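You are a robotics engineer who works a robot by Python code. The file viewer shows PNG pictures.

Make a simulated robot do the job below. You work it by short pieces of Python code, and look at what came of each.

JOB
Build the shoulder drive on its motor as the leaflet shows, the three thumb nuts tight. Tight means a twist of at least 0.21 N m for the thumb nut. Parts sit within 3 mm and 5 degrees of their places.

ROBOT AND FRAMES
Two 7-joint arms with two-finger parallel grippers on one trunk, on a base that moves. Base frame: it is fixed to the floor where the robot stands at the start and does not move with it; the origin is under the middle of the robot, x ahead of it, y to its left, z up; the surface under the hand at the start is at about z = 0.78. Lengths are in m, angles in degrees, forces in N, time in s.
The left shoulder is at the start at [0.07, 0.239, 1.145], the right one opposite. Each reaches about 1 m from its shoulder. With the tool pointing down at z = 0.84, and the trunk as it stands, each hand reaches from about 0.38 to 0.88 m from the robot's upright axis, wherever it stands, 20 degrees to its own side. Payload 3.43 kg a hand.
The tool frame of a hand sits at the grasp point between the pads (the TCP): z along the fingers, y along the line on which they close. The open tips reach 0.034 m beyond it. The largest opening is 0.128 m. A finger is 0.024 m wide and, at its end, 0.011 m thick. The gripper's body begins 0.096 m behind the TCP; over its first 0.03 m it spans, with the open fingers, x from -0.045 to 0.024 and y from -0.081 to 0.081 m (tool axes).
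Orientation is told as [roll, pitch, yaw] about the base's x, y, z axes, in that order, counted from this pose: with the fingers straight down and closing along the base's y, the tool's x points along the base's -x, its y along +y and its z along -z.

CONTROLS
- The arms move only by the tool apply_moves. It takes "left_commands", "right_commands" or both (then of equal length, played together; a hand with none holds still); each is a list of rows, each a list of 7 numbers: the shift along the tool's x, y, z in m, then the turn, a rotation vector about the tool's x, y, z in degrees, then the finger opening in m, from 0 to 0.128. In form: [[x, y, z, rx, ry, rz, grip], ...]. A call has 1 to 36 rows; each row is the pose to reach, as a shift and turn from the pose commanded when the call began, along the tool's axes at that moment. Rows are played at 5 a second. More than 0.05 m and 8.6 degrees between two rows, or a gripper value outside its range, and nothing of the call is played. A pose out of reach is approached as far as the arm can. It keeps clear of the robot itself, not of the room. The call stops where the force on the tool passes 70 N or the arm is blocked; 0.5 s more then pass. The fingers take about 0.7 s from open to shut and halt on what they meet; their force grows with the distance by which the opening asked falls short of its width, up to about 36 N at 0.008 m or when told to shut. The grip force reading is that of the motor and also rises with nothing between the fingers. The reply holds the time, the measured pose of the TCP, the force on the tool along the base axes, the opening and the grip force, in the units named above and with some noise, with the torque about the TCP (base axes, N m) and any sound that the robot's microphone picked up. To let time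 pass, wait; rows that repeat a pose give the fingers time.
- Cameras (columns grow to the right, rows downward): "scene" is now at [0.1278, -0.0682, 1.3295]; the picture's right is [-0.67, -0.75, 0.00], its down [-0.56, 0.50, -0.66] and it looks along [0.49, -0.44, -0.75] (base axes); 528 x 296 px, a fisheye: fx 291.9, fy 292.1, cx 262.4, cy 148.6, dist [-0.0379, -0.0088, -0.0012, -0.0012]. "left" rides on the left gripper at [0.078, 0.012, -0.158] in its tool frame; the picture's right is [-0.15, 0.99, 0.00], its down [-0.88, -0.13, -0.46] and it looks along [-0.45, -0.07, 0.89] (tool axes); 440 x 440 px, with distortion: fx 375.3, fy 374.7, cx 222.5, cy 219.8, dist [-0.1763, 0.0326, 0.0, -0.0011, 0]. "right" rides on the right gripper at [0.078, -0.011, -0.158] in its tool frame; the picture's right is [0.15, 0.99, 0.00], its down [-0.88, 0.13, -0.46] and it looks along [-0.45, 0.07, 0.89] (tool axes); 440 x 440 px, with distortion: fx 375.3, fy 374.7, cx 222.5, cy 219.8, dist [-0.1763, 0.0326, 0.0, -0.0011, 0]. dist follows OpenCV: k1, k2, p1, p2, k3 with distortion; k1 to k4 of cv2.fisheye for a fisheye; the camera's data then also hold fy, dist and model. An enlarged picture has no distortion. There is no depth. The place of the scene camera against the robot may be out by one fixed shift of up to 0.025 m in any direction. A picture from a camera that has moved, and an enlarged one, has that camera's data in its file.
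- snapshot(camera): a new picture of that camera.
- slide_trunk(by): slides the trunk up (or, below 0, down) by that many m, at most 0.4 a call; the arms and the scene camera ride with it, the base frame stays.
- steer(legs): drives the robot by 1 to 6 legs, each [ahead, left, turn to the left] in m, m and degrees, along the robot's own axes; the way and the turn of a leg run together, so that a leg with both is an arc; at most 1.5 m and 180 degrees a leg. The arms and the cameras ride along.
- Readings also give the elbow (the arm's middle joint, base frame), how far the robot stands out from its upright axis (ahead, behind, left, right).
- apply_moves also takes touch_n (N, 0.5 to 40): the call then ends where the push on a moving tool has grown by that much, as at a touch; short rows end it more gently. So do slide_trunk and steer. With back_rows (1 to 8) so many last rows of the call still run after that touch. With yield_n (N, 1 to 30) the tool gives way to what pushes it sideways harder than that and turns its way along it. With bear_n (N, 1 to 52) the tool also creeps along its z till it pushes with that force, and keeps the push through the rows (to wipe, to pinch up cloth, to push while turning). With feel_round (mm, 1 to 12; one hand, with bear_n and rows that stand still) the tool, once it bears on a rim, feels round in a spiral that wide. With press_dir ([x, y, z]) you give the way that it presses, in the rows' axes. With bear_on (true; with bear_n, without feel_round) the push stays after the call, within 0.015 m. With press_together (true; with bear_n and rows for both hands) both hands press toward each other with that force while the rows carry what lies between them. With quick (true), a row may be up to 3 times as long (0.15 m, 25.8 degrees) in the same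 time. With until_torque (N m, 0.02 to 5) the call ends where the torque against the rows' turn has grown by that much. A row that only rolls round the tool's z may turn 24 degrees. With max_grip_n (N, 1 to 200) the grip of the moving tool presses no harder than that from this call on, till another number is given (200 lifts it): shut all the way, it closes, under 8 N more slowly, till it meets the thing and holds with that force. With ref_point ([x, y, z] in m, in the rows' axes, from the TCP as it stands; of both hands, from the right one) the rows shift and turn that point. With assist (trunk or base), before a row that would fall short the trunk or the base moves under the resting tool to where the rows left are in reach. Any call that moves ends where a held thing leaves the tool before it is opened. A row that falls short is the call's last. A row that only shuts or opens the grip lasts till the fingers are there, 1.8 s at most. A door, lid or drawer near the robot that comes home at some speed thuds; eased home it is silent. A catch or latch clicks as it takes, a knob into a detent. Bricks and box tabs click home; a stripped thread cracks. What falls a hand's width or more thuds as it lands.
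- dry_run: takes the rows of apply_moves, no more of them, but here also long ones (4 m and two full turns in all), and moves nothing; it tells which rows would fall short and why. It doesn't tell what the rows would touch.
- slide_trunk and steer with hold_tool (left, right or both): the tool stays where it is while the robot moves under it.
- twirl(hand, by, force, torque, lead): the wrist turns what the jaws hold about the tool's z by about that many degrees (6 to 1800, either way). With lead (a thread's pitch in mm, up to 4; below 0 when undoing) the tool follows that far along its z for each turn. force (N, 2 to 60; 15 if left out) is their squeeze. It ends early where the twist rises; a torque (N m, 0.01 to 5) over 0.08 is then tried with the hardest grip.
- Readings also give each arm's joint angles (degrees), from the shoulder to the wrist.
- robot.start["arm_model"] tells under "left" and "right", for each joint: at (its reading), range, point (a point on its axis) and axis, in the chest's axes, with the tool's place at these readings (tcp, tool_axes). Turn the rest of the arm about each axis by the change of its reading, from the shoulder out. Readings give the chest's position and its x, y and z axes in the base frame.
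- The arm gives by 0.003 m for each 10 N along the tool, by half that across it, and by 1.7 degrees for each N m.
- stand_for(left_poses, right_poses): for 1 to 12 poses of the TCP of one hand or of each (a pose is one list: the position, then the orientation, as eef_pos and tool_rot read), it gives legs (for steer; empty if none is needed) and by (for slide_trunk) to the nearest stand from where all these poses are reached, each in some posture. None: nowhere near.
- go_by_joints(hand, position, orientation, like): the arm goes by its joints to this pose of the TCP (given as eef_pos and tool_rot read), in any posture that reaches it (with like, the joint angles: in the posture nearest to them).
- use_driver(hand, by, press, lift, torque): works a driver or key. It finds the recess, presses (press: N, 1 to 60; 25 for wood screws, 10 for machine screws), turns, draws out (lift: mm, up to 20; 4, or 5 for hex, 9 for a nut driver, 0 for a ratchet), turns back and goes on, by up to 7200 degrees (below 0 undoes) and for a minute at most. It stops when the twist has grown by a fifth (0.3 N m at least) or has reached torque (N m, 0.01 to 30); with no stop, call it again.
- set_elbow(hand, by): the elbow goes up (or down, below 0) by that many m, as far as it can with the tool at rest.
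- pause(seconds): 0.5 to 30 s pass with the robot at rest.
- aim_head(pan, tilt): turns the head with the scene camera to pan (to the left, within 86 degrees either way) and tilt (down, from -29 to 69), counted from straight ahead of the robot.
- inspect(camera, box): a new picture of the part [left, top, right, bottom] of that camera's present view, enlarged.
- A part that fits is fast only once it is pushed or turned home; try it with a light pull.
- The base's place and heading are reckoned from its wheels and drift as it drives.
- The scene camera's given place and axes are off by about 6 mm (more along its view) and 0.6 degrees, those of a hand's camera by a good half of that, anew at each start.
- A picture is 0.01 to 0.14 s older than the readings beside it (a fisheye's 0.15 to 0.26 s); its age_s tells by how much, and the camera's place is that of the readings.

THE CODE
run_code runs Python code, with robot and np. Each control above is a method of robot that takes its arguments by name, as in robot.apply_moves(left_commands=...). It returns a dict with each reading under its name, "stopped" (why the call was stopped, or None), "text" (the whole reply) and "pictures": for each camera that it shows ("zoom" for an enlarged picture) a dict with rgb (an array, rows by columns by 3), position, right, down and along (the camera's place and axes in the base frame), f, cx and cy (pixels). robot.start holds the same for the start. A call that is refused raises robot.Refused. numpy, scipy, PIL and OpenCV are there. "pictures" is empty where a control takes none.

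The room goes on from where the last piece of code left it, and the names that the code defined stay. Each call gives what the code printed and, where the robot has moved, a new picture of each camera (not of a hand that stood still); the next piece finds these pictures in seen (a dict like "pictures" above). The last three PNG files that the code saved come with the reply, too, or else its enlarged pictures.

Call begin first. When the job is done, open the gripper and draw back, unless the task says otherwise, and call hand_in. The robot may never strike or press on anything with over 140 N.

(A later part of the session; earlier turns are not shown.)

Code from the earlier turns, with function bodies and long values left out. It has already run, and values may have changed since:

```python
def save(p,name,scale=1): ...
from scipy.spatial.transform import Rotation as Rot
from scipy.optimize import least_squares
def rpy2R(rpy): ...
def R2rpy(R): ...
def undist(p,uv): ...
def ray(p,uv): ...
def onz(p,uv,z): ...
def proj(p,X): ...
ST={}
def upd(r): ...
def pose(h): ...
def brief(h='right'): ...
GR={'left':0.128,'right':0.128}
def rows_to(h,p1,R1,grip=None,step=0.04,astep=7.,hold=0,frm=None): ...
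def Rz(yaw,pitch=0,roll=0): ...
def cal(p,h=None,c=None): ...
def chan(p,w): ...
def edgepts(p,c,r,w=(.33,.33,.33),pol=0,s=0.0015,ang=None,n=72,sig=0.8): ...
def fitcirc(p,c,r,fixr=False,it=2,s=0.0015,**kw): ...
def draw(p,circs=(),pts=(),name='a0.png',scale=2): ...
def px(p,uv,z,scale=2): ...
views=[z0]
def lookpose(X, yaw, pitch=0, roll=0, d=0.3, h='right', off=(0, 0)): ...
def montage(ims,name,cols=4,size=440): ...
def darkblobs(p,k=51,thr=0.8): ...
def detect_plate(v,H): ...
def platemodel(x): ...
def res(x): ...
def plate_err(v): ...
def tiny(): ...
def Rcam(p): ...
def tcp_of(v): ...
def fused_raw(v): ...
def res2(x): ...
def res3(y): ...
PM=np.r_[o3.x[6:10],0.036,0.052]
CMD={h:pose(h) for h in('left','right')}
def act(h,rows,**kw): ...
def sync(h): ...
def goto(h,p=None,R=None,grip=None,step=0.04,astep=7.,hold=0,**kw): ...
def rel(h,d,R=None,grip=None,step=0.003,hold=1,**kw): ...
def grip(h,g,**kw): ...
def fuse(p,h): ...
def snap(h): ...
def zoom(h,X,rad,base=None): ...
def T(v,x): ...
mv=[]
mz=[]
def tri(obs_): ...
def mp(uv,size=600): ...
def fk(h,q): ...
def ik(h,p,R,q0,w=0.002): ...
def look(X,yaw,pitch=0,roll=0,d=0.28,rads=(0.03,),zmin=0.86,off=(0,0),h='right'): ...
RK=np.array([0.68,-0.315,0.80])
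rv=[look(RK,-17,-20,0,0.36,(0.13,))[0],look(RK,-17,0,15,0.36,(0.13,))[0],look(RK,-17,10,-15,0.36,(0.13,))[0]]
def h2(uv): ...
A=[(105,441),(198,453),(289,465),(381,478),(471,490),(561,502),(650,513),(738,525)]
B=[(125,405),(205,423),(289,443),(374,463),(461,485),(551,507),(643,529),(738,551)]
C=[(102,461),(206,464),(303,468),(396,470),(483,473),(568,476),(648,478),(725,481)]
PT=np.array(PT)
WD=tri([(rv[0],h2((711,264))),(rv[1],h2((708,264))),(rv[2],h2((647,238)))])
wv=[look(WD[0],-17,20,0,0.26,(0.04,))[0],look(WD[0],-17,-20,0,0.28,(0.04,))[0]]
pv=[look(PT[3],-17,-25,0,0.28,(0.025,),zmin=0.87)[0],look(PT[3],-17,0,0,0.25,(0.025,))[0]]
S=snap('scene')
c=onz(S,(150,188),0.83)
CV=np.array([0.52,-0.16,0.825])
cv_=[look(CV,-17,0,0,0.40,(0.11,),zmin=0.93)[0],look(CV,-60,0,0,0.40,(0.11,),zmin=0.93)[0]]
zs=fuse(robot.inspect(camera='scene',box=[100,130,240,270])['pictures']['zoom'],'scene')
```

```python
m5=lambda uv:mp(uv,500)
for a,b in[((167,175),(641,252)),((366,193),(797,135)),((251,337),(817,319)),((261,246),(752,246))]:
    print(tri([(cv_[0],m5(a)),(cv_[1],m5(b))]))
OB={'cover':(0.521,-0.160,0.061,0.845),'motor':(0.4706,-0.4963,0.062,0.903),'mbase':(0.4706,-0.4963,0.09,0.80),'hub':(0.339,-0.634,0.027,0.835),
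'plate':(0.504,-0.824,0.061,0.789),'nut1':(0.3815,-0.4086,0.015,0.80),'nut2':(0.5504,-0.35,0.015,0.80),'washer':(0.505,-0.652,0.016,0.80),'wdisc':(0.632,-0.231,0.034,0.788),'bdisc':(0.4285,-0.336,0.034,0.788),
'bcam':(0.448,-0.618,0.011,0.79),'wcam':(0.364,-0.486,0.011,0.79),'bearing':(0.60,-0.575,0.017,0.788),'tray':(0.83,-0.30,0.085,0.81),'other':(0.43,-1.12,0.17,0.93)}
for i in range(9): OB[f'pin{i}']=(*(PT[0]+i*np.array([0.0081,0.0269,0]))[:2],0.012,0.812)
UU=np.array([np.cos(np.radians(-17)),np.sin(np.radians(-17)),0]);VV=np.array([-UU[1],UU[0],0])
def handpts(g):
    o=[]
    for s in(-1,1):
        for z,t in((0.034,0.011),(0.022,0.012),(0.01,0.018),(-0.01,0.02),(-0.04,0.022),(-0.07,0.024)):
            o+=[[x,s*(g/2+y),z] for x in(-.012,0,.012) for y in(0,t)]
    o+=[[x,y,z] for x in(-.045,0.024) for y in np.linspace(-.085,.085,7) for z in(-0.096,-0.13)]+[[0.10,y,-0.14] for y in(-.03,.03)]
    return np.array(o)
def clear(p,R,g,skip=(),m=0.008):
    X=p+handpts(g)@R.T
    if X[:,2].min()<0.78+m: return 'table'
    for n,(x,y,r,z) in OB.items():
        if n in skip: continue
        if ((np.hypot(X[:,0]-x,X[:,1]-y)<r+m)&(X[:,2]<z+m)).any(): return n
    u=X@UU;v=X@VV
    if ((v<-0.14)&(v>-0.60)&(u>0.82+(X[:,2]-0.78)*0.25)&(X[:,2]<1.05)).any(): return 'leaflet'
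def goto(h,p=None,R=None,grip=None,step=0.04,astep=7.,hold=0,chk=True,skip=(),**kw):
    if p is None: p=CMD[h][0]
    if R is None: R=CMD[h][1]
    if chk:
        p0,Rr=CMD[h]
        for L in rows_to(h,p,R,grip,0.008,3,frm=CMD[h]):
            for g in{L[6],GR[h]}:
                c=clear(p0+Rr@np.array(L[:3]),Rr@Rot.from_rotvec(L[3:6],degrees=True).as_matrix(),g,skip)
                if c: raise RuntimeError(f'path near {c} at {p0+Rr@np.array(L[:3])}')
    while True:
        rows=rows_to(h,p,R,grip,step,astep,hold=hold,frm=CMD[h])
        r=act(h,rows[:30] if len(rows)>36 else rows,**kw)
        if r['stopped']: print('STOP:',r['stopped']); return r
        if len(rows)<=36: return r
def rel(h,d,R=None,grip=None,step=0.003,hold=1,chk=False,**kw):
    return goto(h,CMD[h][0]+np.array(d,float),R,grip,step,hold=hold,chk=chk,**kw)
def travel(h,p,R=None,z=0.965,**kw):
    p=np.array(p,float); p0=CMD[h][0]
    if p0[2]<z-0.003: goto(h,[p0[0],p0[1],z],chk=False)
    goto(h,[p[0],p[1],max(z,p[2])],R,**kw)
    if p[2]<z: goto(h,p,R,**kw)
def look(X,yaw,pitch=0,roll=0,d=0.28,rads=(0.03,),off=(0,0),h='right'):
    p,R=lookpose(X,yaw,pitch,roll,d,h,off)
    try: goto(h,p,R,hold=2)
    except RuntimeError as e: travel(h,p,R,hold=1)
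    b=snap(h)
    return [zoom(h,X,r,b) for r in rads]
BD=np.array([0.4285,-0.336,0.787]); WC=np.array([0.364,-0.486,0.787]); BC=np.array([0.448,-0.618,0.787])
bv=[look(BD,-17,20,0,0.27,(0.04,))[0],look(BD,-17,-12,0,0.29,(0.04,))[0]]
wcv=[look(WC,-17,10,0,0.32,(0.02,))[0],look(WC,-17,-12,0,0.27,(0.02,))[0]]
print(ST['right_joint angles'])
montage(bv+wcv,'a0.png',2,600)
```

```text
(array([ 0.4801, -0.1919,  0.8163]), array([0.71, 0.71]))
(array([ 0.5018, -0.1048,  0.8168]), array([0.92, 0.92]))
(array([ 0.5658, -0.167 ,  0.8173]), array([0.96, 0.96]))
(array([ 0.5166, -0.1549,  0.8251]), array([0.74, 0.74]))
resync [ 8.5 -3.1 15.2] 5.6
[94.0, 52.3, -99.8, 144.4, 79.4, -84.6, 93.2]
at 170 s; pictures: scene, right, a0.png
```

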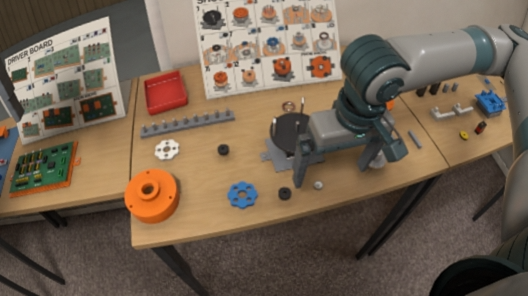

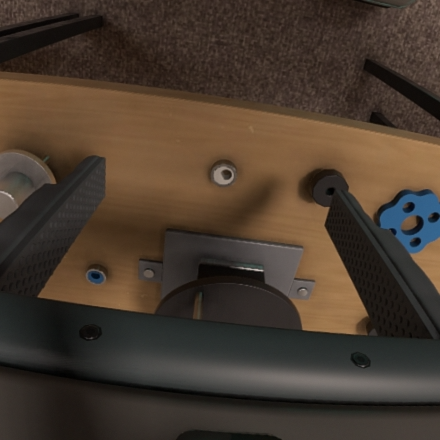

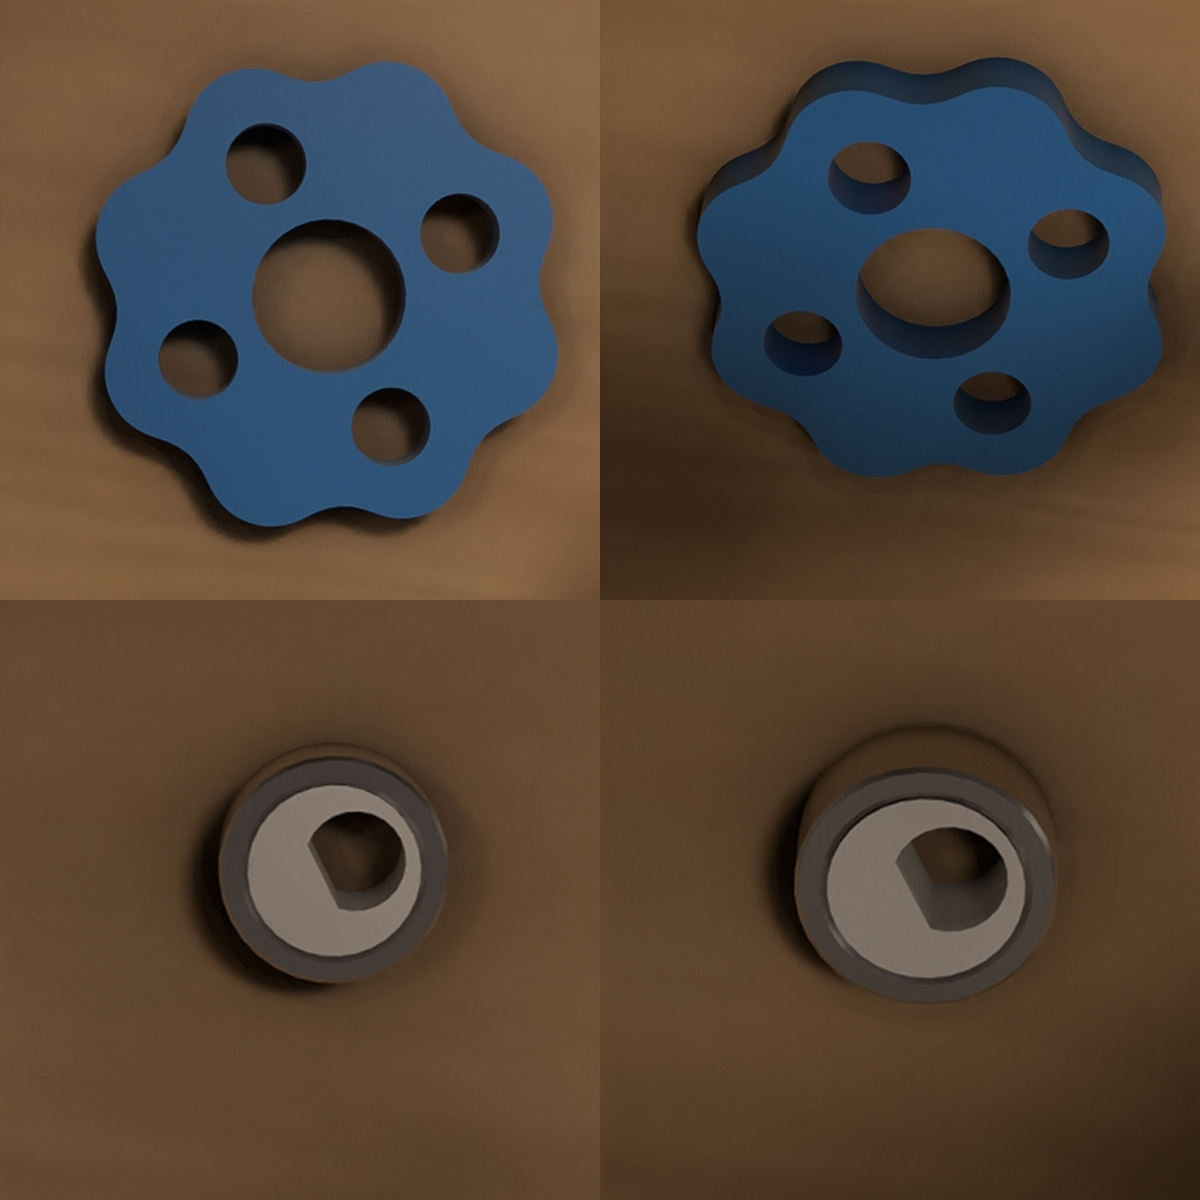

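```python
WA=np.array([0.505,-0.652,0.795]); BE=np.array([0.60,-0.575,0.787]); HU=np.array([0.339,-0.634,0.805])
travel('right',[0.40,-0.62,0.965],Rz(-17))
bcv=[look(BC,-17,15,0,0.32,(0.02,))[0],look(BC,-17,-15,0,0.33,(0.02,))[0]]
wav=[look(WA,-17,15,0,0.32,(0.025,))[0],look(WA,-17,-25,0,0.36,(0.025,))[0]]
bev=[look(BE,-17,15,0,0.32,(0.025,))[0],look(BE,-17,0,20,0.34,(0.025,))[0]]
print(ST['right_joint angles'])
montage(bcv+wav+bev,'a0.png',2,500)
```

```text
Traceback (most recent call last):
  File "code29", line 4, in <module>
    bcv=[look(BC,-17,15,0,0.32,(0.02,))[0],look(BC,-17,-15,0,0.33,(0.02,))[0]]
         ~~~~^^^^^^^^^^^^^^^^^^^^^^^^^^
  File "code28", line 49, in look
    except RuntimeError as e: travel(h,p,R,hold=1)
                              ~~~~~~^^^^^^^^^^^^^^
  File "code28", line 45, in travel
    if p[2]<z: goto(h,p,R,**kw)
               ~~~~^^^^^^^^^^^^
  File "code28", line 33, in goto
    if c: raise RuntimeError(f'path near {c} at {p0+Rr@np.array(L[:3])}')
          ^^^^^^^^^^^^^^^^^^^^^^^^^^^^^^^^^^^^^^^^^^^^^^^^^^^^^^^^^^^^^^^
RuntimeError: path near motor at [ 0.4464 -0.6234  0.9451]
at 173 s; pictures: scene, right
```

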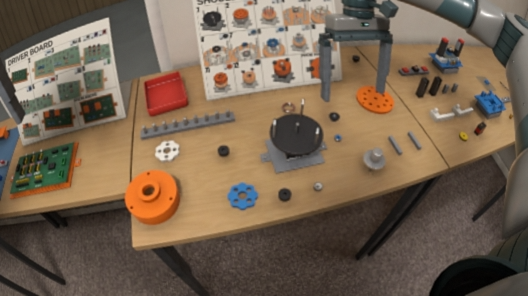

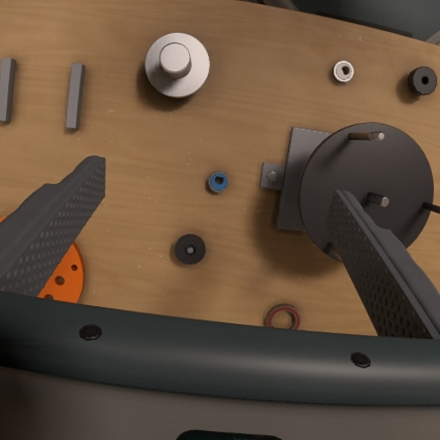

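```python
bcv=[look(BC,-17,15,0,0.34,(0.02,))[0],look(BC,-17,-15,0,0.36,(0.02,))[0]]
wav=[look(WA,-17,15,0,0.34,(0.025,))[0],look(WA,-17,-25,0,0.41,(0.025,))[0]]
bev=[look(BE,-17,15,0,0.35,(0.025,))[0],look(BE,-17,0,20,0.38,(0.025,))[0]]
print(ST['right_joint angles'])
montage(bcv+wav+bev,'a0.png',2,500)
```

```text
resync [-2.9  2.4 -1.7] 0.5
resync [ 3.3 -2.4 -3. ] 0.5
[103.5, 25.1, -102.4, 93.1, 93.8, -101.1, 66.3]
at 183 s; pictures: scene, right, a0.png
```

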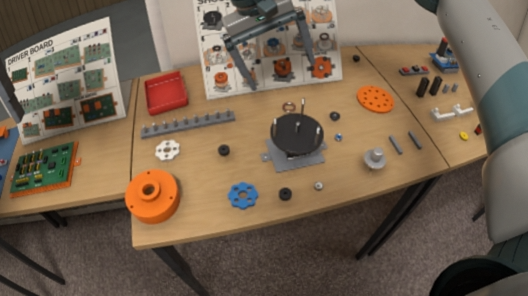

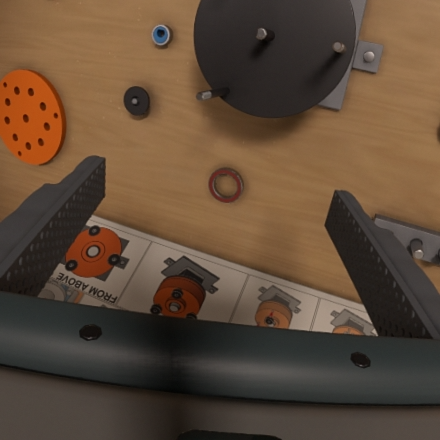

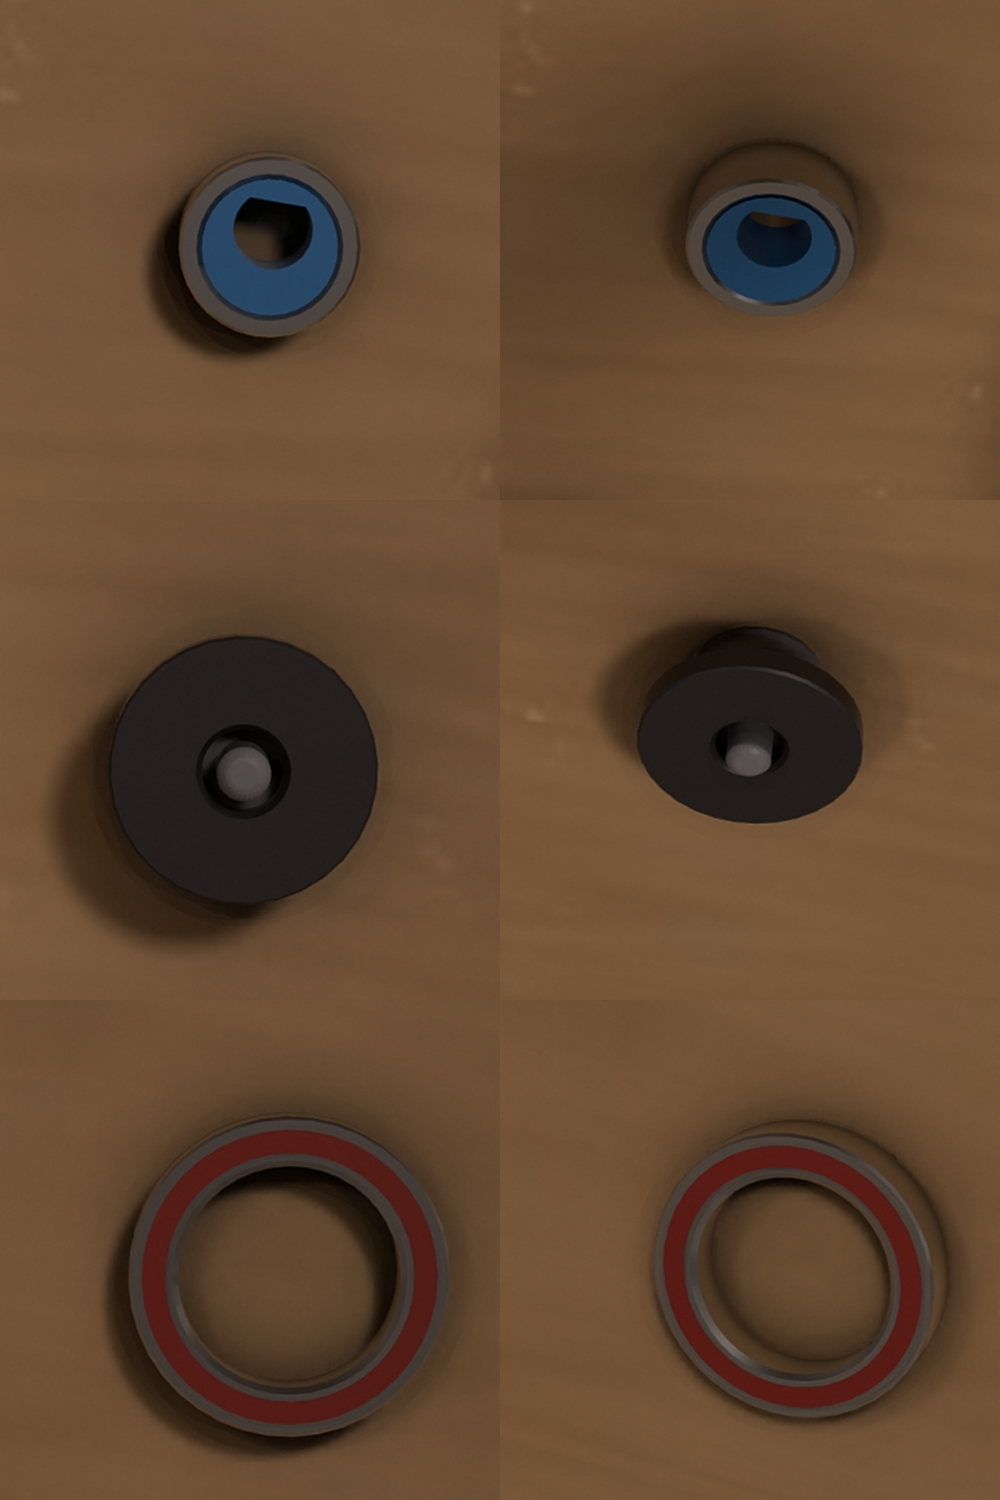

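```python
def dist_on(v,a,b,z,f=m5): return np.linalg.norm(onz(v,f(a),z)-onz(v,f(b),z))*1000
def vheight(v,top,bot,ztop,f):
    X=onz(v,f(top),ztop); d=ray(v,f(bot))[0]; o=v['position']
    t=((X-o)[:2]@d[:2])/(d[:2]@d[:2]); return (X[2]-(o+t*d)[2])*1000
t=tri([(bcv[0],m5((269,247))),(bcv[1],m5((771,249)))]);print('bcam',t,dist_on(bcv[0],(179,247),(359,247),t[0][2]),'bore',dist_on(bcv[0],(233,229),(312,229),t[0][2]),'h',vheight(bcv[1],(773,180),(773,141),t[0][2],m5)); BC=t[0]
t=tri([(wav[0],m5((244,770))),(wav[1],m5((750,745)))]);print('washer',t,dist_on(wav[0],(111,770),(377,770),t[0][2]),'bore',dist_on(wav[0],(197,770),(290,770),t[0][2]),'h',vheight(wav[1],(750,667),(750,650),t[0][2],m5)); WA=t[0]
print('peg',tri([(wav[0],m5((244,773))),(wav[1],m5((748,759)))]))
t=tri([(bev[0],m5((289,1277))),(bev[1],m5((793,1277)))]);print('bearing',t,dist_on(bev[0],(129,1277),(448,1277),t[0][2]),'bore',dist_on(bev[0],(177,1277),(399,1277),t[0][2])); BE=t[0]
t=tri([(wcv[0],mp((335,870))),(wcv[1],mp((926,887)))]);print('wcam',t,dist_on(wcv[0],(220,870),(447,870),t[0][2],mp),'h',vheight(wcv[1],(926,767),(926,724),t[0][2],mp)); WC=t[0]
t=tri([(bv[0],mp((329,296))),(bv[1],mp((933,293)))]);print('bdisc',t,dist_on(bv[0],(252,296),(406,296),t[0][2],mp),'hole',dist_on(bv[0],(226,164),(306,164),t[0][2],mp),'pcd',dist_on(bv[0],(266,164),(391,426),t[0][2],mp),'tips',dist_on(bv[0],(97,225),(557,368),t[0][2],mp),'h',vheight(bv[1],(1000,87),(1000,57),t[0][2],mp)); BD=t[0]
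t=tri([(wv[0],mp((299,308))),(wv[1],mp((896,311)))]);print('wdisc',t,dist_on(wv[0],(223,308),(376,308),t[0][2],mp),'h',vheight(wv[1],(868,116),(870,76),t[0][2],mp)); WD=t[0]
t=tri([(pv[0],mp((299,927))),(pv[1],mp((904,922)))]);print('pin',t,dist_on(pv[1],(846,918),(965,918),t[0][2]-.001,mp),'top',dist_on(pv[1],(857,922),(951,922),t[0][2],mp),'rackhole',dist_on(pv[1],(841,820),(973,820),0.791,mp))
print('plate thick',vheight(cal(views[2]),(748,40),(748,27),0.788,lambda u:mp(u,300)))
t=tri([(mv[0],mp((248,139))),(mv[2],mp((507,851))),(mv[3],mp((703,955)))]);print('stud foot',t)
print('stud d',dist_on(mz[0],(97,250),(187,250),0.898,mp),'top',dist_on(mz[0],(109,292),(168,292),0.902,mp),'shaft d',dist_on(mz[3],(824,962),(923,962),0.874,mp))
for v in mv[1:]:print(fitcirc(v,[0.4706,-0.4963,0.843],0.06,s=0.002,pol=1,it=3))
```

```text
bcam (array([ 0.4475, -0.6162,  0.7868]), array([0.03, 0.03])) 19.890121143347812 bore 8.719921225648017 h 7.8039353163357195
washer (array([ 0.5066, -0.6534,  0.7919]), array([0.27, 0.27])) 29.606905039280544 bore 10.351113465133107 h 3.0765901690730235
peg (array([ 0.5066, -0.6535,  0.7945]), array([0.26, 0.26]))
bearing (array([ 0.6037, -0.5717,  0.7831]), array([0.04, 0.04])) 37.03105014712096 bore 25.77041877482384
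wcam (array([ 0.3605, -0.4833,  0.7907]), array([0.28, 0.28])) 19.425006604847983 h 7.632046542989102
bdisc (array([ 0.4279, -0.3321,  0.7858]), array([0.24, 0.24])) 20.935696478747687 hole 10.754499339903363 pcd 39.31020746073418 tips 65.49339849692268 h 8.10720316676916
wdisc (array([ 0.632 , -0.2319,  0.787 ]), array([0.15, 0.15])) 20.693039119891367 h 8.28150776164238
pin (array([ 0.6786, -0.3332,  0.8134]), array([0.08, 0.08])) 9.90491917294871 top 7.795916074257986 rackhole 11.795568160450998
plate thick 8.11494398667012
stud foot (array([ 0.4191, -0.5082,  0.8497]), array([0.66, 0.72, 0.29]))
stud d 6.021236928071883 top 3.907501268807561 shaft d 7.970488399704068
(array([ 0.4714, -0.4966,  0.843 ]), np.float64(0.060910577100196386), 0.03935616478588019)
(array([ 0.4704, -0.4946,  0.843 ]), np.float64(0.061153070656612164), 0.06897753115479854)
(array([ 0.4695, -0.498 ,  0.843 ]), np.float64(0.06117729810747395), 0.08900673317466593)
at 183 s; pictures: none, as the robot has not moved
```

```python
MO=np.array([0.4706,-0.4963,0.8485]); MA=-47.0
def studs(z=0.902,c=None,a=None):
    c=MO if c is None else c; a=MA if a is None else a
    return np.array([[c[0]+0.052*np.cos(np.radians(a+k)),c[1]+0.052*np.sin(np.radians(a+k)),z] for k in(0,120,240)])
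travel('right',[MO[0],MO[1],0.965],Rz(13))
goto('right',[MO[0],MO[1],0.95],Rz(13),step=0.01,hold=2)
b=snap('right'); sv=[zoom('right',s,0.012,b) for s in list(studs())+[[MO[0],MO[1],0.875]]]
ims=[]
for v,s in zip(sv,studs()):
    c,r,e=fitcirc(v,s,0.002,s=0.0008,it=3); print(c,r,e); ims.append(draw(v,[(c,r)],[s],None,1))
montage(ims+[sv[3]],'a0.png',2,440)
v=zoom('right',MO,0.07,b); c,r,e=fitcirc(v,MO,0.06,s=0.002,pol=1,it=3);print(c,r,e)
```

```text
[ 0.5067 -0.5342  0.902 ] 0.0020134109875591085 0.022571550280008935
[ 0.4864 -0.4461  0.902 ] 0.0020493841719335577 0.04803236732392252
[ 0.4202 -0.5078  0.902 ] 0.0019821920969512645 0.009707529019444211
[ 0.4704 -0.4963  0.8485] 0.059832841267810945 0.057083182534421045
at 186 s; pictures: scene, right, a0.png
```

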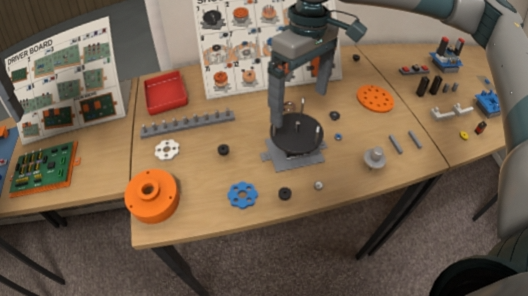

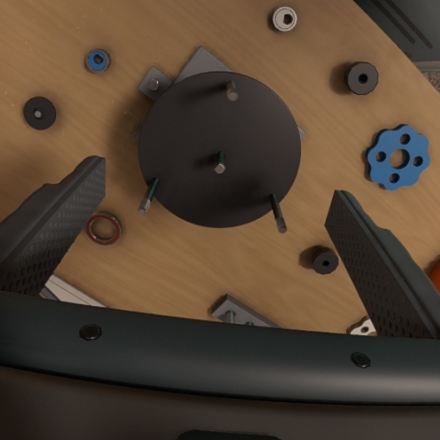

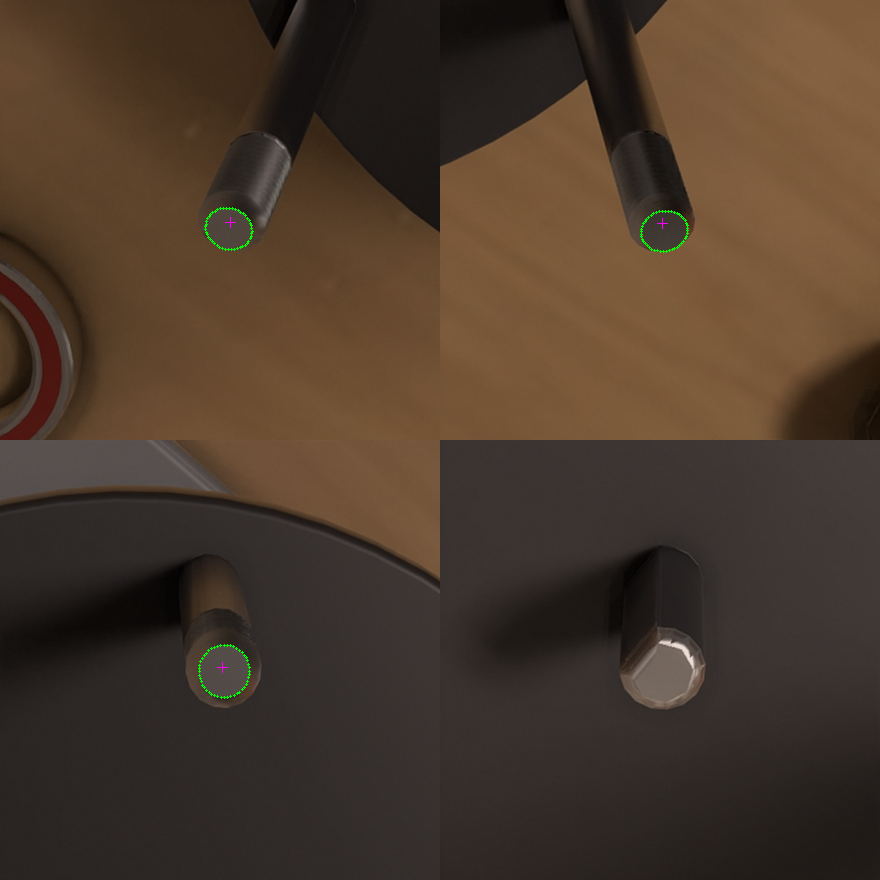

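```python
MO=np.array([0.4706,-0.4962,0.8485])
def plate_fit(v,pm,free=False,use=None):
    H=platemodel(pm); ob=[];idx=[]
    for i,c in enumerate(H):
        if use is not None and i not in use: continue
        u=proj(v,c)
        if min(u)<12 or max(u)>428: continue
        c2,r,e=fitcirc(v,c,0.00337 if 1<=i<=3 else 0.00516,w=(1,0,0),pol=1,s=0.0022,it=3)
        if e<0.1 and abs(r-(0.00337 if 1<=i<=3 else 0.00516))<0.0003: ob.append(proj(v,c2));idx.append(i)
    ob=np.array(ob)
    def model(x):
        Hm=platemodel(np.r_[x[:3]/1000,x[3],0.036,0.052])
        if free: Hm=Hm[0]+(Hm-Hm[0])@Rot.from_rotvec([x[4],x[5],0],degrees=True).as_matrix().T
        return Hm
    x0=np.r_[np.array(pm[:3])*1000,pm[3],[0,0] if free else []]
    o=least_squares(lambda x:(proj(v,model(x)[idx])-ob).ravel(),x0,loss='soft_l1',f_scale=0.3)
    return np.r_[o.x[:3]/1000,o.x[3:]],len(idx),np.sqrt(np.mean(o.fun**2)).round(2)
travel('right',[PM[0],PM[1],0.85],Rz(26.24),step=0.03,hold=2)
v=zoom('right',PM[:3],0.065); print(plate_fit(v,PM)); brief()
goto('right',[PM[0],PM[1],0.828],Rz(26.24),step=0.005,hold=2,chk=False)
v=zoom('right',PM[:3],0.075); print(plate_fit(v,PM),v['tcp'][0]); brief()
save(v,'a0.png',2)
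```

```text
(array([  0.5039,  -0.824 ,   0.7873, -33.8298]), 13, np.float64(0.04))
right p [ 0.5033 -0.8246  0.852 ] rpy [-0.1, -0.1, 26.3] F [-0.6, 0.0, -1.6] M [0.01, 0.01, 0.02] op 0.1278 gf 0.0 stop None t 190.9
(array([  0.5038,  -0.8248,   0.7868, -33.8153]), 13, np.float64(0.04)) [ 0.5049 -0.8247  0.8276]
right p [ 0.5052 -0.8246  0.827 ] rpy [-0.1, -0.2, 26.4] F [-0.2, -0.9, -0.2] M [0.02, 0.02, 0.03] op 0.1278 gf 0.0 stop None t 192.6
at 193 s; pictures: scene, right, a0.png
```

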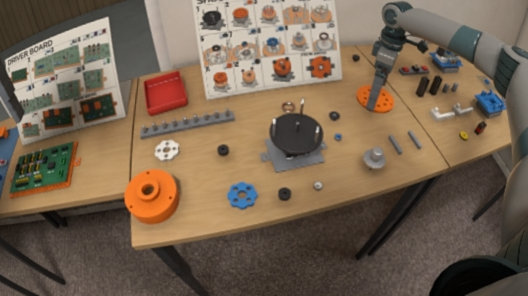

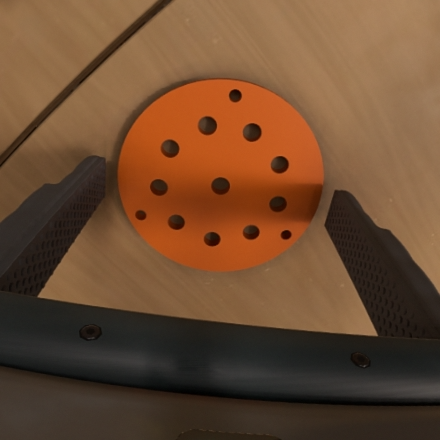

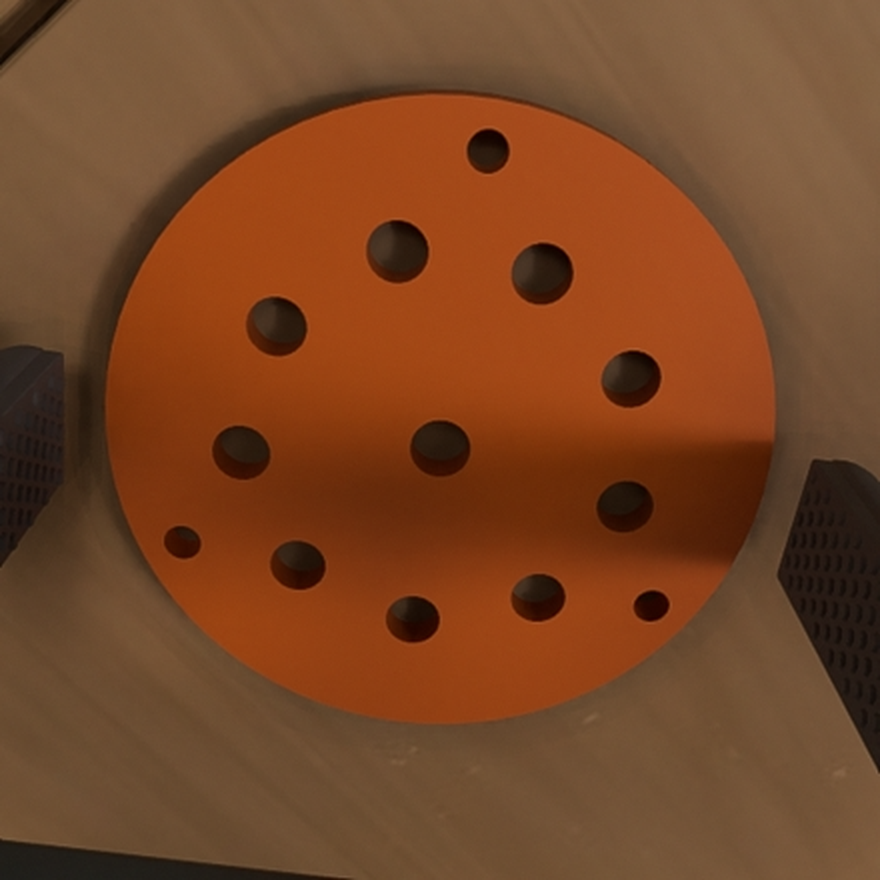

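```python
r=rel('right',[-0.0008,0,-0.018],step=0.001,touch_n=3); brief(); print(r['text'][:200])
upd(robot.pause(seconds=0.5)); brief(); print(ST['right_mean force'])
v=zoom('right',PM[:3],0.075); pf=plate_fit(v,PM); print(pf,v['tcp'][0],'tcp over plate top',v['tcp'][0][2]-pf[0][2])
tiny()
```

```text
STOP: stopped in row 20 (right hand): the force on the tool changed by as much as was asked; the commanded pose now lies on the row's line, as far along as the tool got
right p [ 0.5038 -0.8244  0.8142] rpy [0.0, -0.1, 26.4] F [-1.0, -0.4, 1.3] M [0.03, 0.06, 0.01] op 0.1278 gf 0.1 stop stopped in row 20 (right hand): the force on the tool changed by as much as was asked; the commanded pose now lies on the row's line, as far along as the tool got t 197.0
clock: 197.0
left_eef_pos: [0.5494, 0.0497, 1.1397]
left_tool_rot: [0.0, 0.2, -16.9]
left_wrist_force: [0.1, -0.4, -0.3]
left_moment: [0.04, 0.0, 0.02]
left_opening: 0.1279
left_grip_force: 0.0
left_j
right p [ 0.5038 -0.8244  0.8143] rpy [0.0, -0.2, 26.4] F [0.2, -0.3, 1.3] M [0.03, 0.02, 0.01] op 0.1278 gf 0.2 stop None t 197.5
[-0.2, -0.03, 0.7]
(array([  0.5041,  -0.8248,   0.7879, -33.7799]), 13, np.float64(0.06)) [ 0.5036 -0.8245  0.8141] tcp over plate top 0.026215118376129443
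at 198 s; pictures: scene, right, t.png
```

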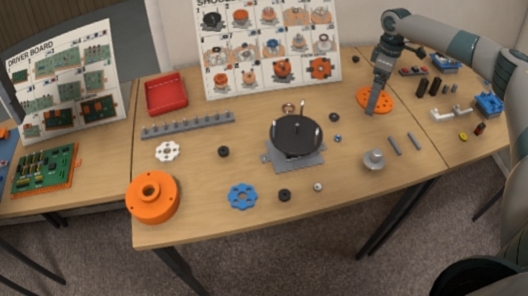

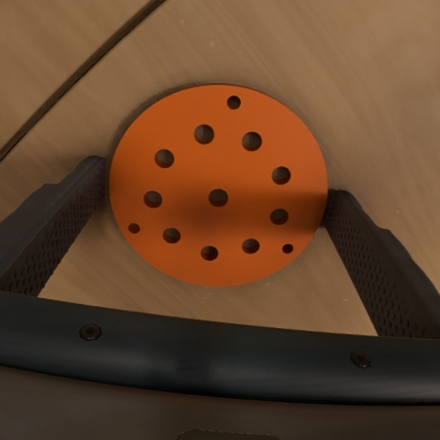

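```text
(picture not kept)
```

```python
rel('right',[0,0,0.0012]); grip('right',0.108); grip('right',0.108); brief()
rel('right',[0,0,0.04],step=0.005,hold=3); brief(); print(ST['right_mean force'])
b=snap('right'); v=zoom('right',T(b,[0,0,0.025]),0.07,b)
c=T(v,[0,0,0.025]); pf=plate_fit(v,np.r_[c,-33.8,0.036,0.052],free=True); print(pf)
t,Rt=v['tcp']; print('in tool',Rt.T@(pf[0][:3]-t),R2rpy(Rt))
tiny()
```

```text
right p [ 0.5031 -0.8237  0.8153] rpy [-0.1, -0.2, 26.4] F [0.2, 0.7, 0.0] M [-0.04, -0.03, 0.0] op 0.1187 gf 35.6 stop None t 199.5
right p [ 0.5021 -0.8237  0.8558] rpy [-0.1, -0.1, 26.3] F [-0.4, 1.1, -1.0] M [0.0, 0.02, -0.01] op 0.1187 gf 36.3 stop None t 202.0
[0.21, 0.05, -0.59]
(array([  0.5032,  -0.824 ,   0.8286, -33.7027,   0.0587,   0.2168]), 13, np.float64(0.18))
in tool [-0.0003 -0.0001  0.0269] [-0.025  -0.0452 26.339 ]
at 202 s; pictures: scene, right, t.png
```

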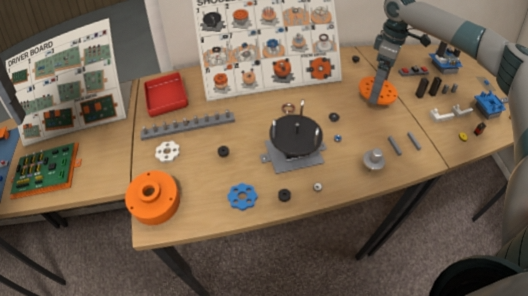

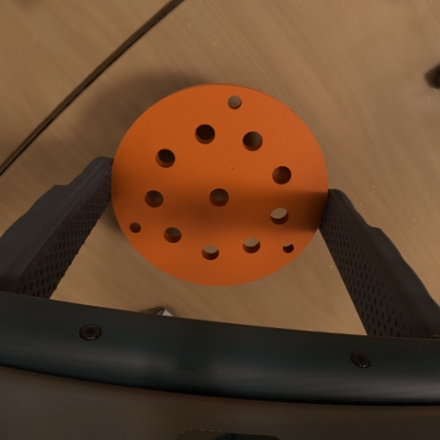

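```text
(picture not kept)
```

```python
del OB['plate']
R=Rz(13.0); tgt=MO-R@np.array([-0.0003,-0.0001,0])
travel('right',[tgt[0],tgt[1],0.965],R,step=0.025)
goto('right',[tgt[0],tgt[1],0.940],R,step=0.004,hold=3,chk=False); brief()
b=snap('right'); v=zoom('right',T(b,[0,0,0.025]),0.07,b)
pf=plate_fit(v,np.r_[T(v,[0,0,0.0269]),-47,0.036,0.052],free=True); print(pf)
sv=[zoom('right',s,0.008,b) for s in studs(0.9028)]
montage([draw(v,[(s,0.002)],[s],None,1) for v,s in zip(sv,studs(0.9028))],'a0.png',3,440)
```

```text
right p [ 0.4719 -0.4961  0.9404] rpy [-0.1, 0.0, 12.9] F [-0.7, -0.7, -0.7] M [0.0, 0.0, -0.01] op 0.1187 gf 35.7 stop None t 208.9
(array([  0.4715,  -0.4962,   0.9134, -47.0215,   0.0001,   0.1334]), 12, np.float64(0.09))
at 209 s; pictures: scene, right, a0.png
```

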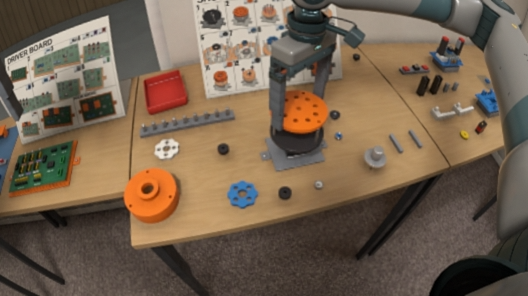

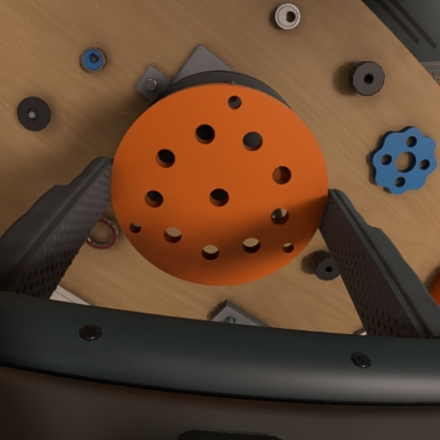

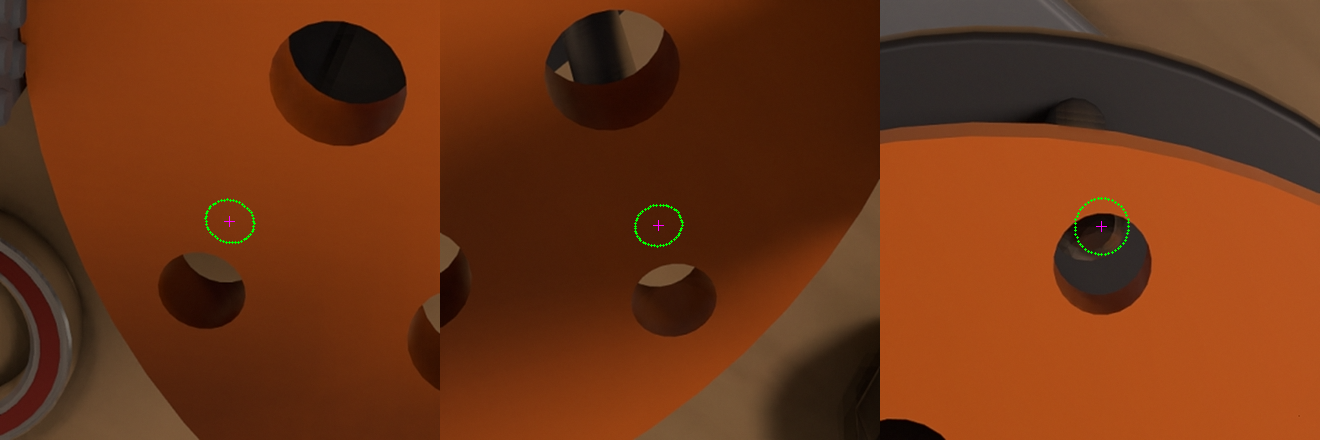

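```python
rel('right',[-0.0008,-0.0009,-0.001],hold=2); brief()
b=snap('right'); v=zoom('right',T(b,[0,0,0.025]),0.07,b)
pf=plate_fit(v,np.r_[T(v,[0,0,0.0269]),-47,0.036,0.052]); print(pf)
hs=studs(0.9028,pf[0],pf[0][3])
v1=zoom('right',hs[2],0.008,b); v2=zoom('right',MO+[-0.04,-0.02,0],0.06,b)
montage([draw(v1,[(hs[2],0.002)],[hs[2]],None,1),draw(v2,[(np.r_[pf[0][:2],0.8485],0.06)],[],None,1)],'a0.png',2,600)
```

```text
right p [ 0.47   -0.4959  0.9393] rpy [-0.1, 0.0, 12.9] F [-0.3, -0.4, -1.0] M [0.0, 0.01, 0.0] op 0.1187 gf 36.1 stop None t 209.7
(array([  0.4704,  -0.4965,   0.9122, -47.0471]), 12, np.float64(0.08))
at 210 s; pictures: scene, a0.png
```

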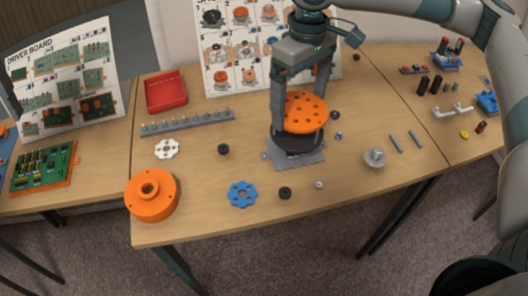

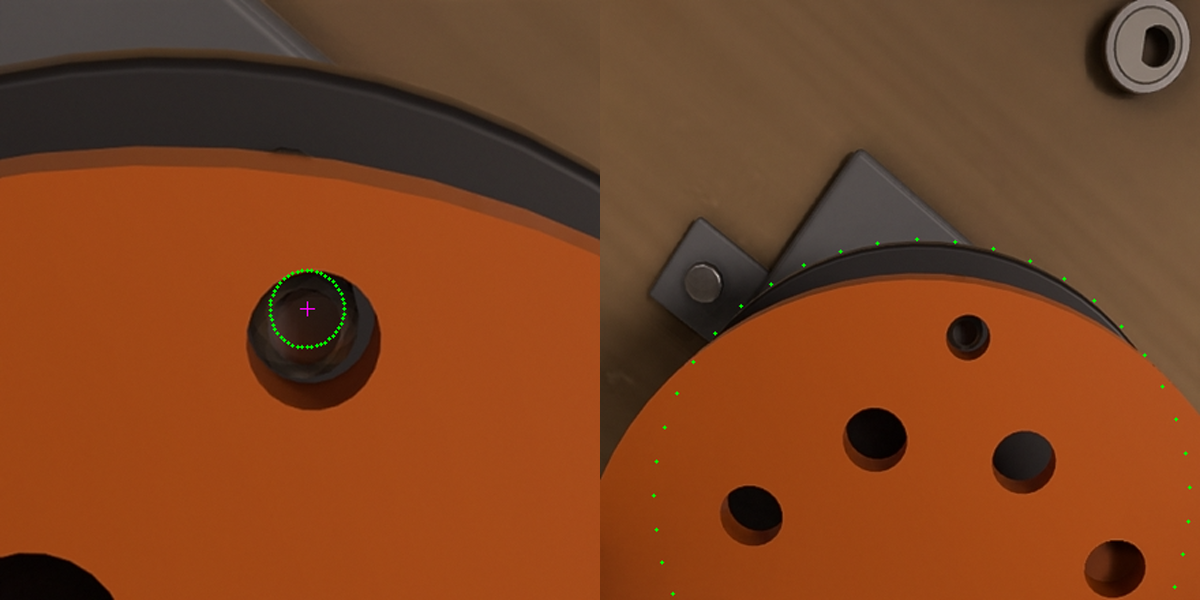

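```python
rel('right',[0.0007,0.0,0],hold=1)
r=rel('right',[0,0,-0.008],step=0.001,touch_n=4,hold=3); brief(); print(ST.get('right_mean force'))
tiny()
```

```text
right p [ 0.4717 -0.4965  0.9319] rpy [-0.2, 0.1, 13.1] F [-1.2, 0.6, -0.4] M [0.01, 0.06, 0.08] op 0.1187 gf 36.3 stop None t 212.8
[-1.57, 0.3, -0.6]
at 213 s; pictures: scene, right, t.png
```

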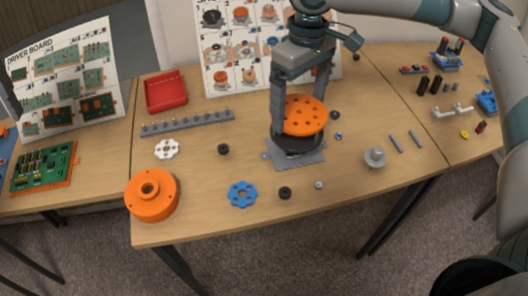

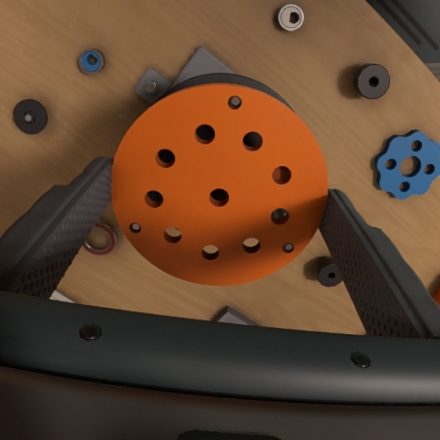

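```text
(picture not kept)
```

```python
r=rel('right',[-0.0004,0,-0.042],step=0.003,touch_n=6,hold=3); brief(); print(ST.get('right_mean force'))
if not r['stopped']:
    r=rel('right',[0,0,-0.010],step=0.001,touch_n=6,hold=1); brief()
upd(robot.pause(seconds=0.6)); brief(); print(ST.get('right_mean force'))
tiny()
```

```text
STOP: stopped in row 5 (right hand): the force on the tool changed by as much as was asked; the commanded pose now lies on the row's line, as far along as the tool got
right p [ 0.4709 -0.4967  0.9244] rpy [-0.1, 0.0, 12.9] F [-0.1, 0.3, -0.4] M [0.01, 0.03, -0.01] op 0.1187 gf 36.2 stop stopped in row 5 (right hand): the force on the tool changed by as much as was asked; the commanded pose now lies on the row's line, as far along as the tool got t 214.4
[-1.57, 0.3, -0.6]
right p [ 0.4708 -0.4968  0.9247] rpy [-0.1, -0.1, 12.9] F [0.0, 0.1, -1.4] M [0.04, -0.02, -0.01] op 0.1187 gf 35.9 stop None t 215.0
[-0.26, 0.07, -1.35]
at 215 s; pictures: scene, right, t.png
```

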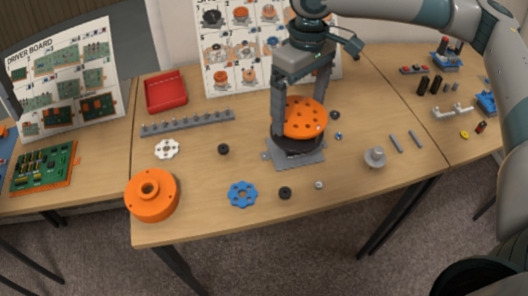

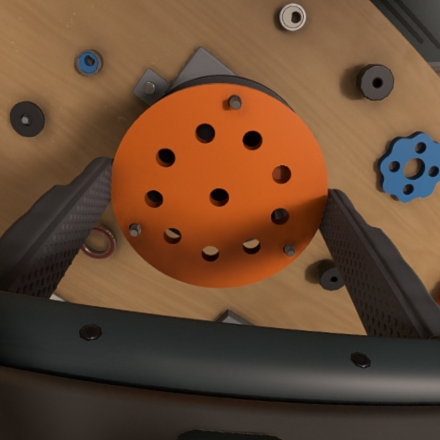

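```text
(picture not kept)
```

```python
b=snap('right'); v=zoom('right',T(b,[0,0,0.025]),0.07,b)
pf=plate_fit(v,np.r_[T(v,[0,0,0.0269]),-47,0.036,0.052],free=True,use=[0,4,5,6,7,8,9,10,11,12]); print(pf)
t,Rt=v['tcp']; print('in tool',Rt.T@(pf[0][:3]-t),R2rpy(Rt))
sv=[zoom('right',s,0.008,b) for s in studs(0.899)]
montage(sv,'a0.png',3,440)
```

```text
(array([  0.4709,  -0.4972,   0.8978, -47.0105,   0.4654,  -2.3135]), 8, np.float64(0.05))
in tool [-0.0002 -0.0001  0.0268] [-0.149  -0.1938 13.0228]
at 215 s; pictures: a0.png
```

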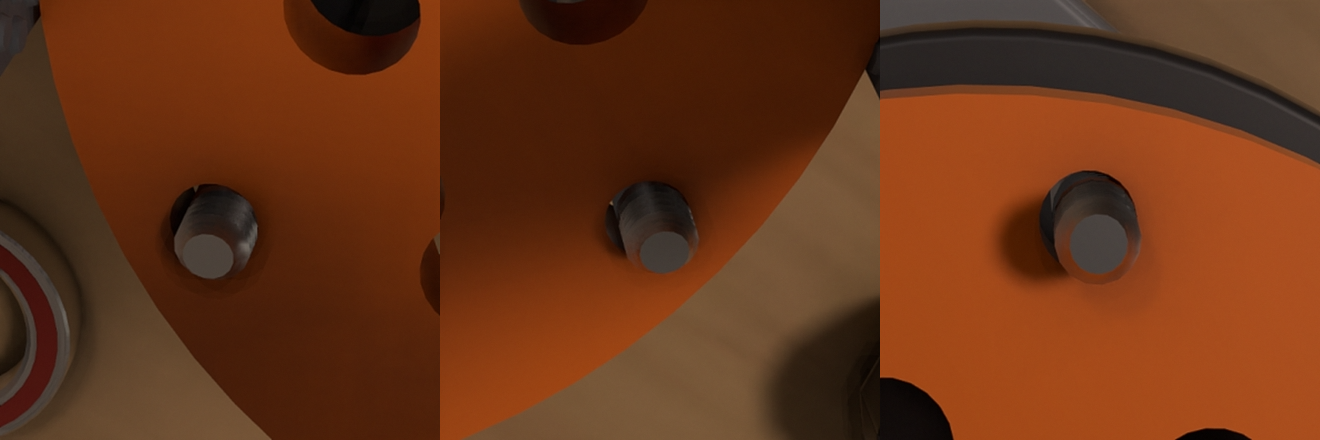

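```python
def turn_about(h,X,rv,d=(0,0,0),**kw):
    p,R=CMD[h]; Q=Rot.from_rotvec(rv,degrees=True).as_matrix()
    return goto(h,np.array(X)+Q@(p-X)+d,Q@R,step=kw.pop('step',0.001),astep=kw.pop('astep',1.),chk=False,hold=kw.pop('hold',1),**kw)
def plate_state():
    b=snap('right'); v=zoom('right',T(b,[0,0,0.025]),0.07,b)
    pf=plate_fit(v,np.r_[T(v,[0,0,0.0269]),-47,0.036,0.052],free=True,use=[0,4,5,6,7,8,9,10,11,12]); print(pf); return pf[0]
X=CMD['right'][0]+CMD['right'][1]@[0,0,0.031]
turn_about('right',X,[-0.4,2.2,0],d=(0,0.0004,0.001)); brief(); plate_state()
r=rel('right',[0,0,-0.006],step=0.001,touch_n=4,hold=3); brief(); print(ST.get('right_mean force')); plate_state()
tiny()
```

```text
right p [ 0.4719 -0.495   0.9268] rpy [0.0, 2.1, 13.0] F [-0.1, -0.7, -0.5] M [-0.03, -0.01, 0.0] op 0.1187 gf 35.8 stop None t 215.9
(array([  0.4714,  -0.496 ,   0.8993, -47.1048,   0.0181,   0.007 ]), 10, np.float64(0.07))
right p [ 0.4717 -0.4963  0.9191] rpy [0.0, 2.1, 13.0] F [-0.1, -1.1, -1.0] M [-0.03, -0.02, 0.0] op 0.1187 gf 35.6 stop None t 218.1
[0.04, -0.29, -0.94]
(array([  0.4712,  -0.4964,   0.8928, -47.0643,   0.2028,   0.0258]), 10, np.float64(0.05))
at 218 s; pictures: scene, right, t.png
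```

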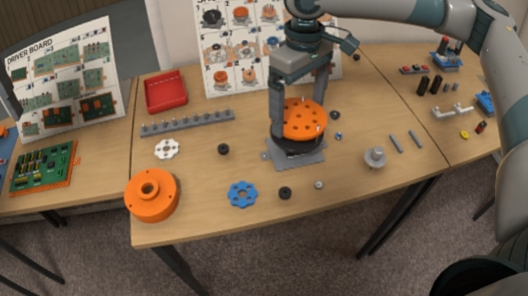

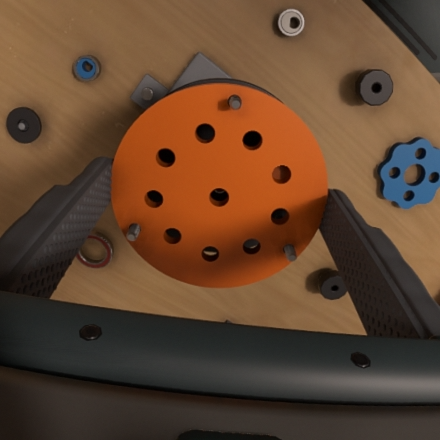

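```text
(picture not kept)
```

```python
r=rel('right',[0,0,-0.042],step=0.0015,touch_n=5,hold=1); brief()
upd(robot.pause(seconds=0.6)); print(ST.get('right_mean force')); plate_state()
tiny()
```

```text
STOP: stopped in row 28 (right hand): the force on the tool changed by as much as was asked; the commanded pose now lies on the row's line, as far along as the tool got
right p [ 0.4705 -0.4957  0.8846] rpy [-0.1, 2.1, 13.0] F [-0.3, -0.7, 0.2] M [-0.07, -0.01, 0.03] op 0.1187 gf 36.0 stop stopped in row 28 (right hand): the force on the tool changed by as much as was asked; the commanded pose now lies on the row's line, as far along as the tool got t 224.2
[0.05, 0.27, -0.29]
(array([  0.47  ,  -0.4962,   0.8578, -47.0814,   0.1068,   0.0575]), 10, np.float64(0.04))
at 225 s; pictures: scene, right, t.png
```

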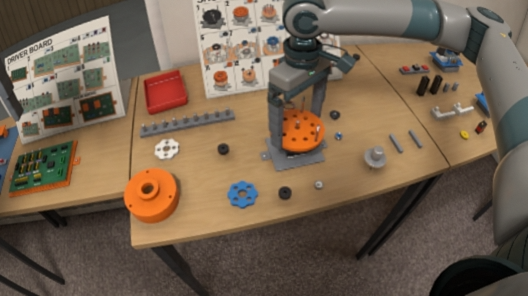

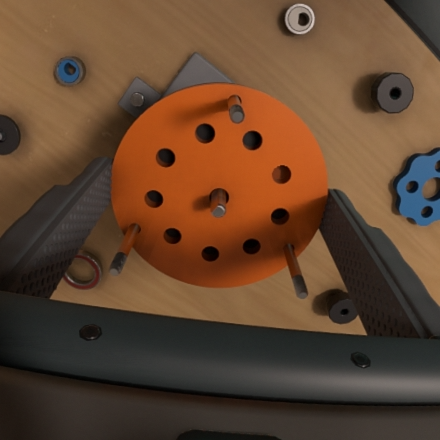

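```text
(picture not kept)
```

```python
grip('right',0.128); rel('right',[0,0,0.07],step=0.01)
PL=np.array([0.4704,-0.4962,0.8575,-47.05,0.036,0.052]); est=[]
for yaw in (13,-47,73):
    goto('right',[MO[0],MO[1],0.955],Rz(yaw),hold=2)
    v=zoom('right',PL[:3],0.06); pf=plate_fit(v,PL,use=[4,5,6,7,8,9,10,11,12]); print(pf); est.append(pf[0])
print(np.mean(est,0))
zs=fuse(robot.inspect(camera='scene',box=[255,90,345,180])['pictures']['zoom'],'scene')
montage([v,zs],'a0.png',2,520)
```

```text
(array([  0.4701,  -0.496 ,   0.8581, -47.0795]), 9, np.float64(0.02))
(array([  0.4701,  -0.4961,   0.8579, -47.0794]), 9, np.float64(0.03))
(array([  0.4706,  -0.496 ,   0.8578, -46.9209]), 9, np.float64(0.04))
[  0.4702  -0.496    0.8579 -47.0266]
at 235 s; pictures: scene, right, a0.png
```

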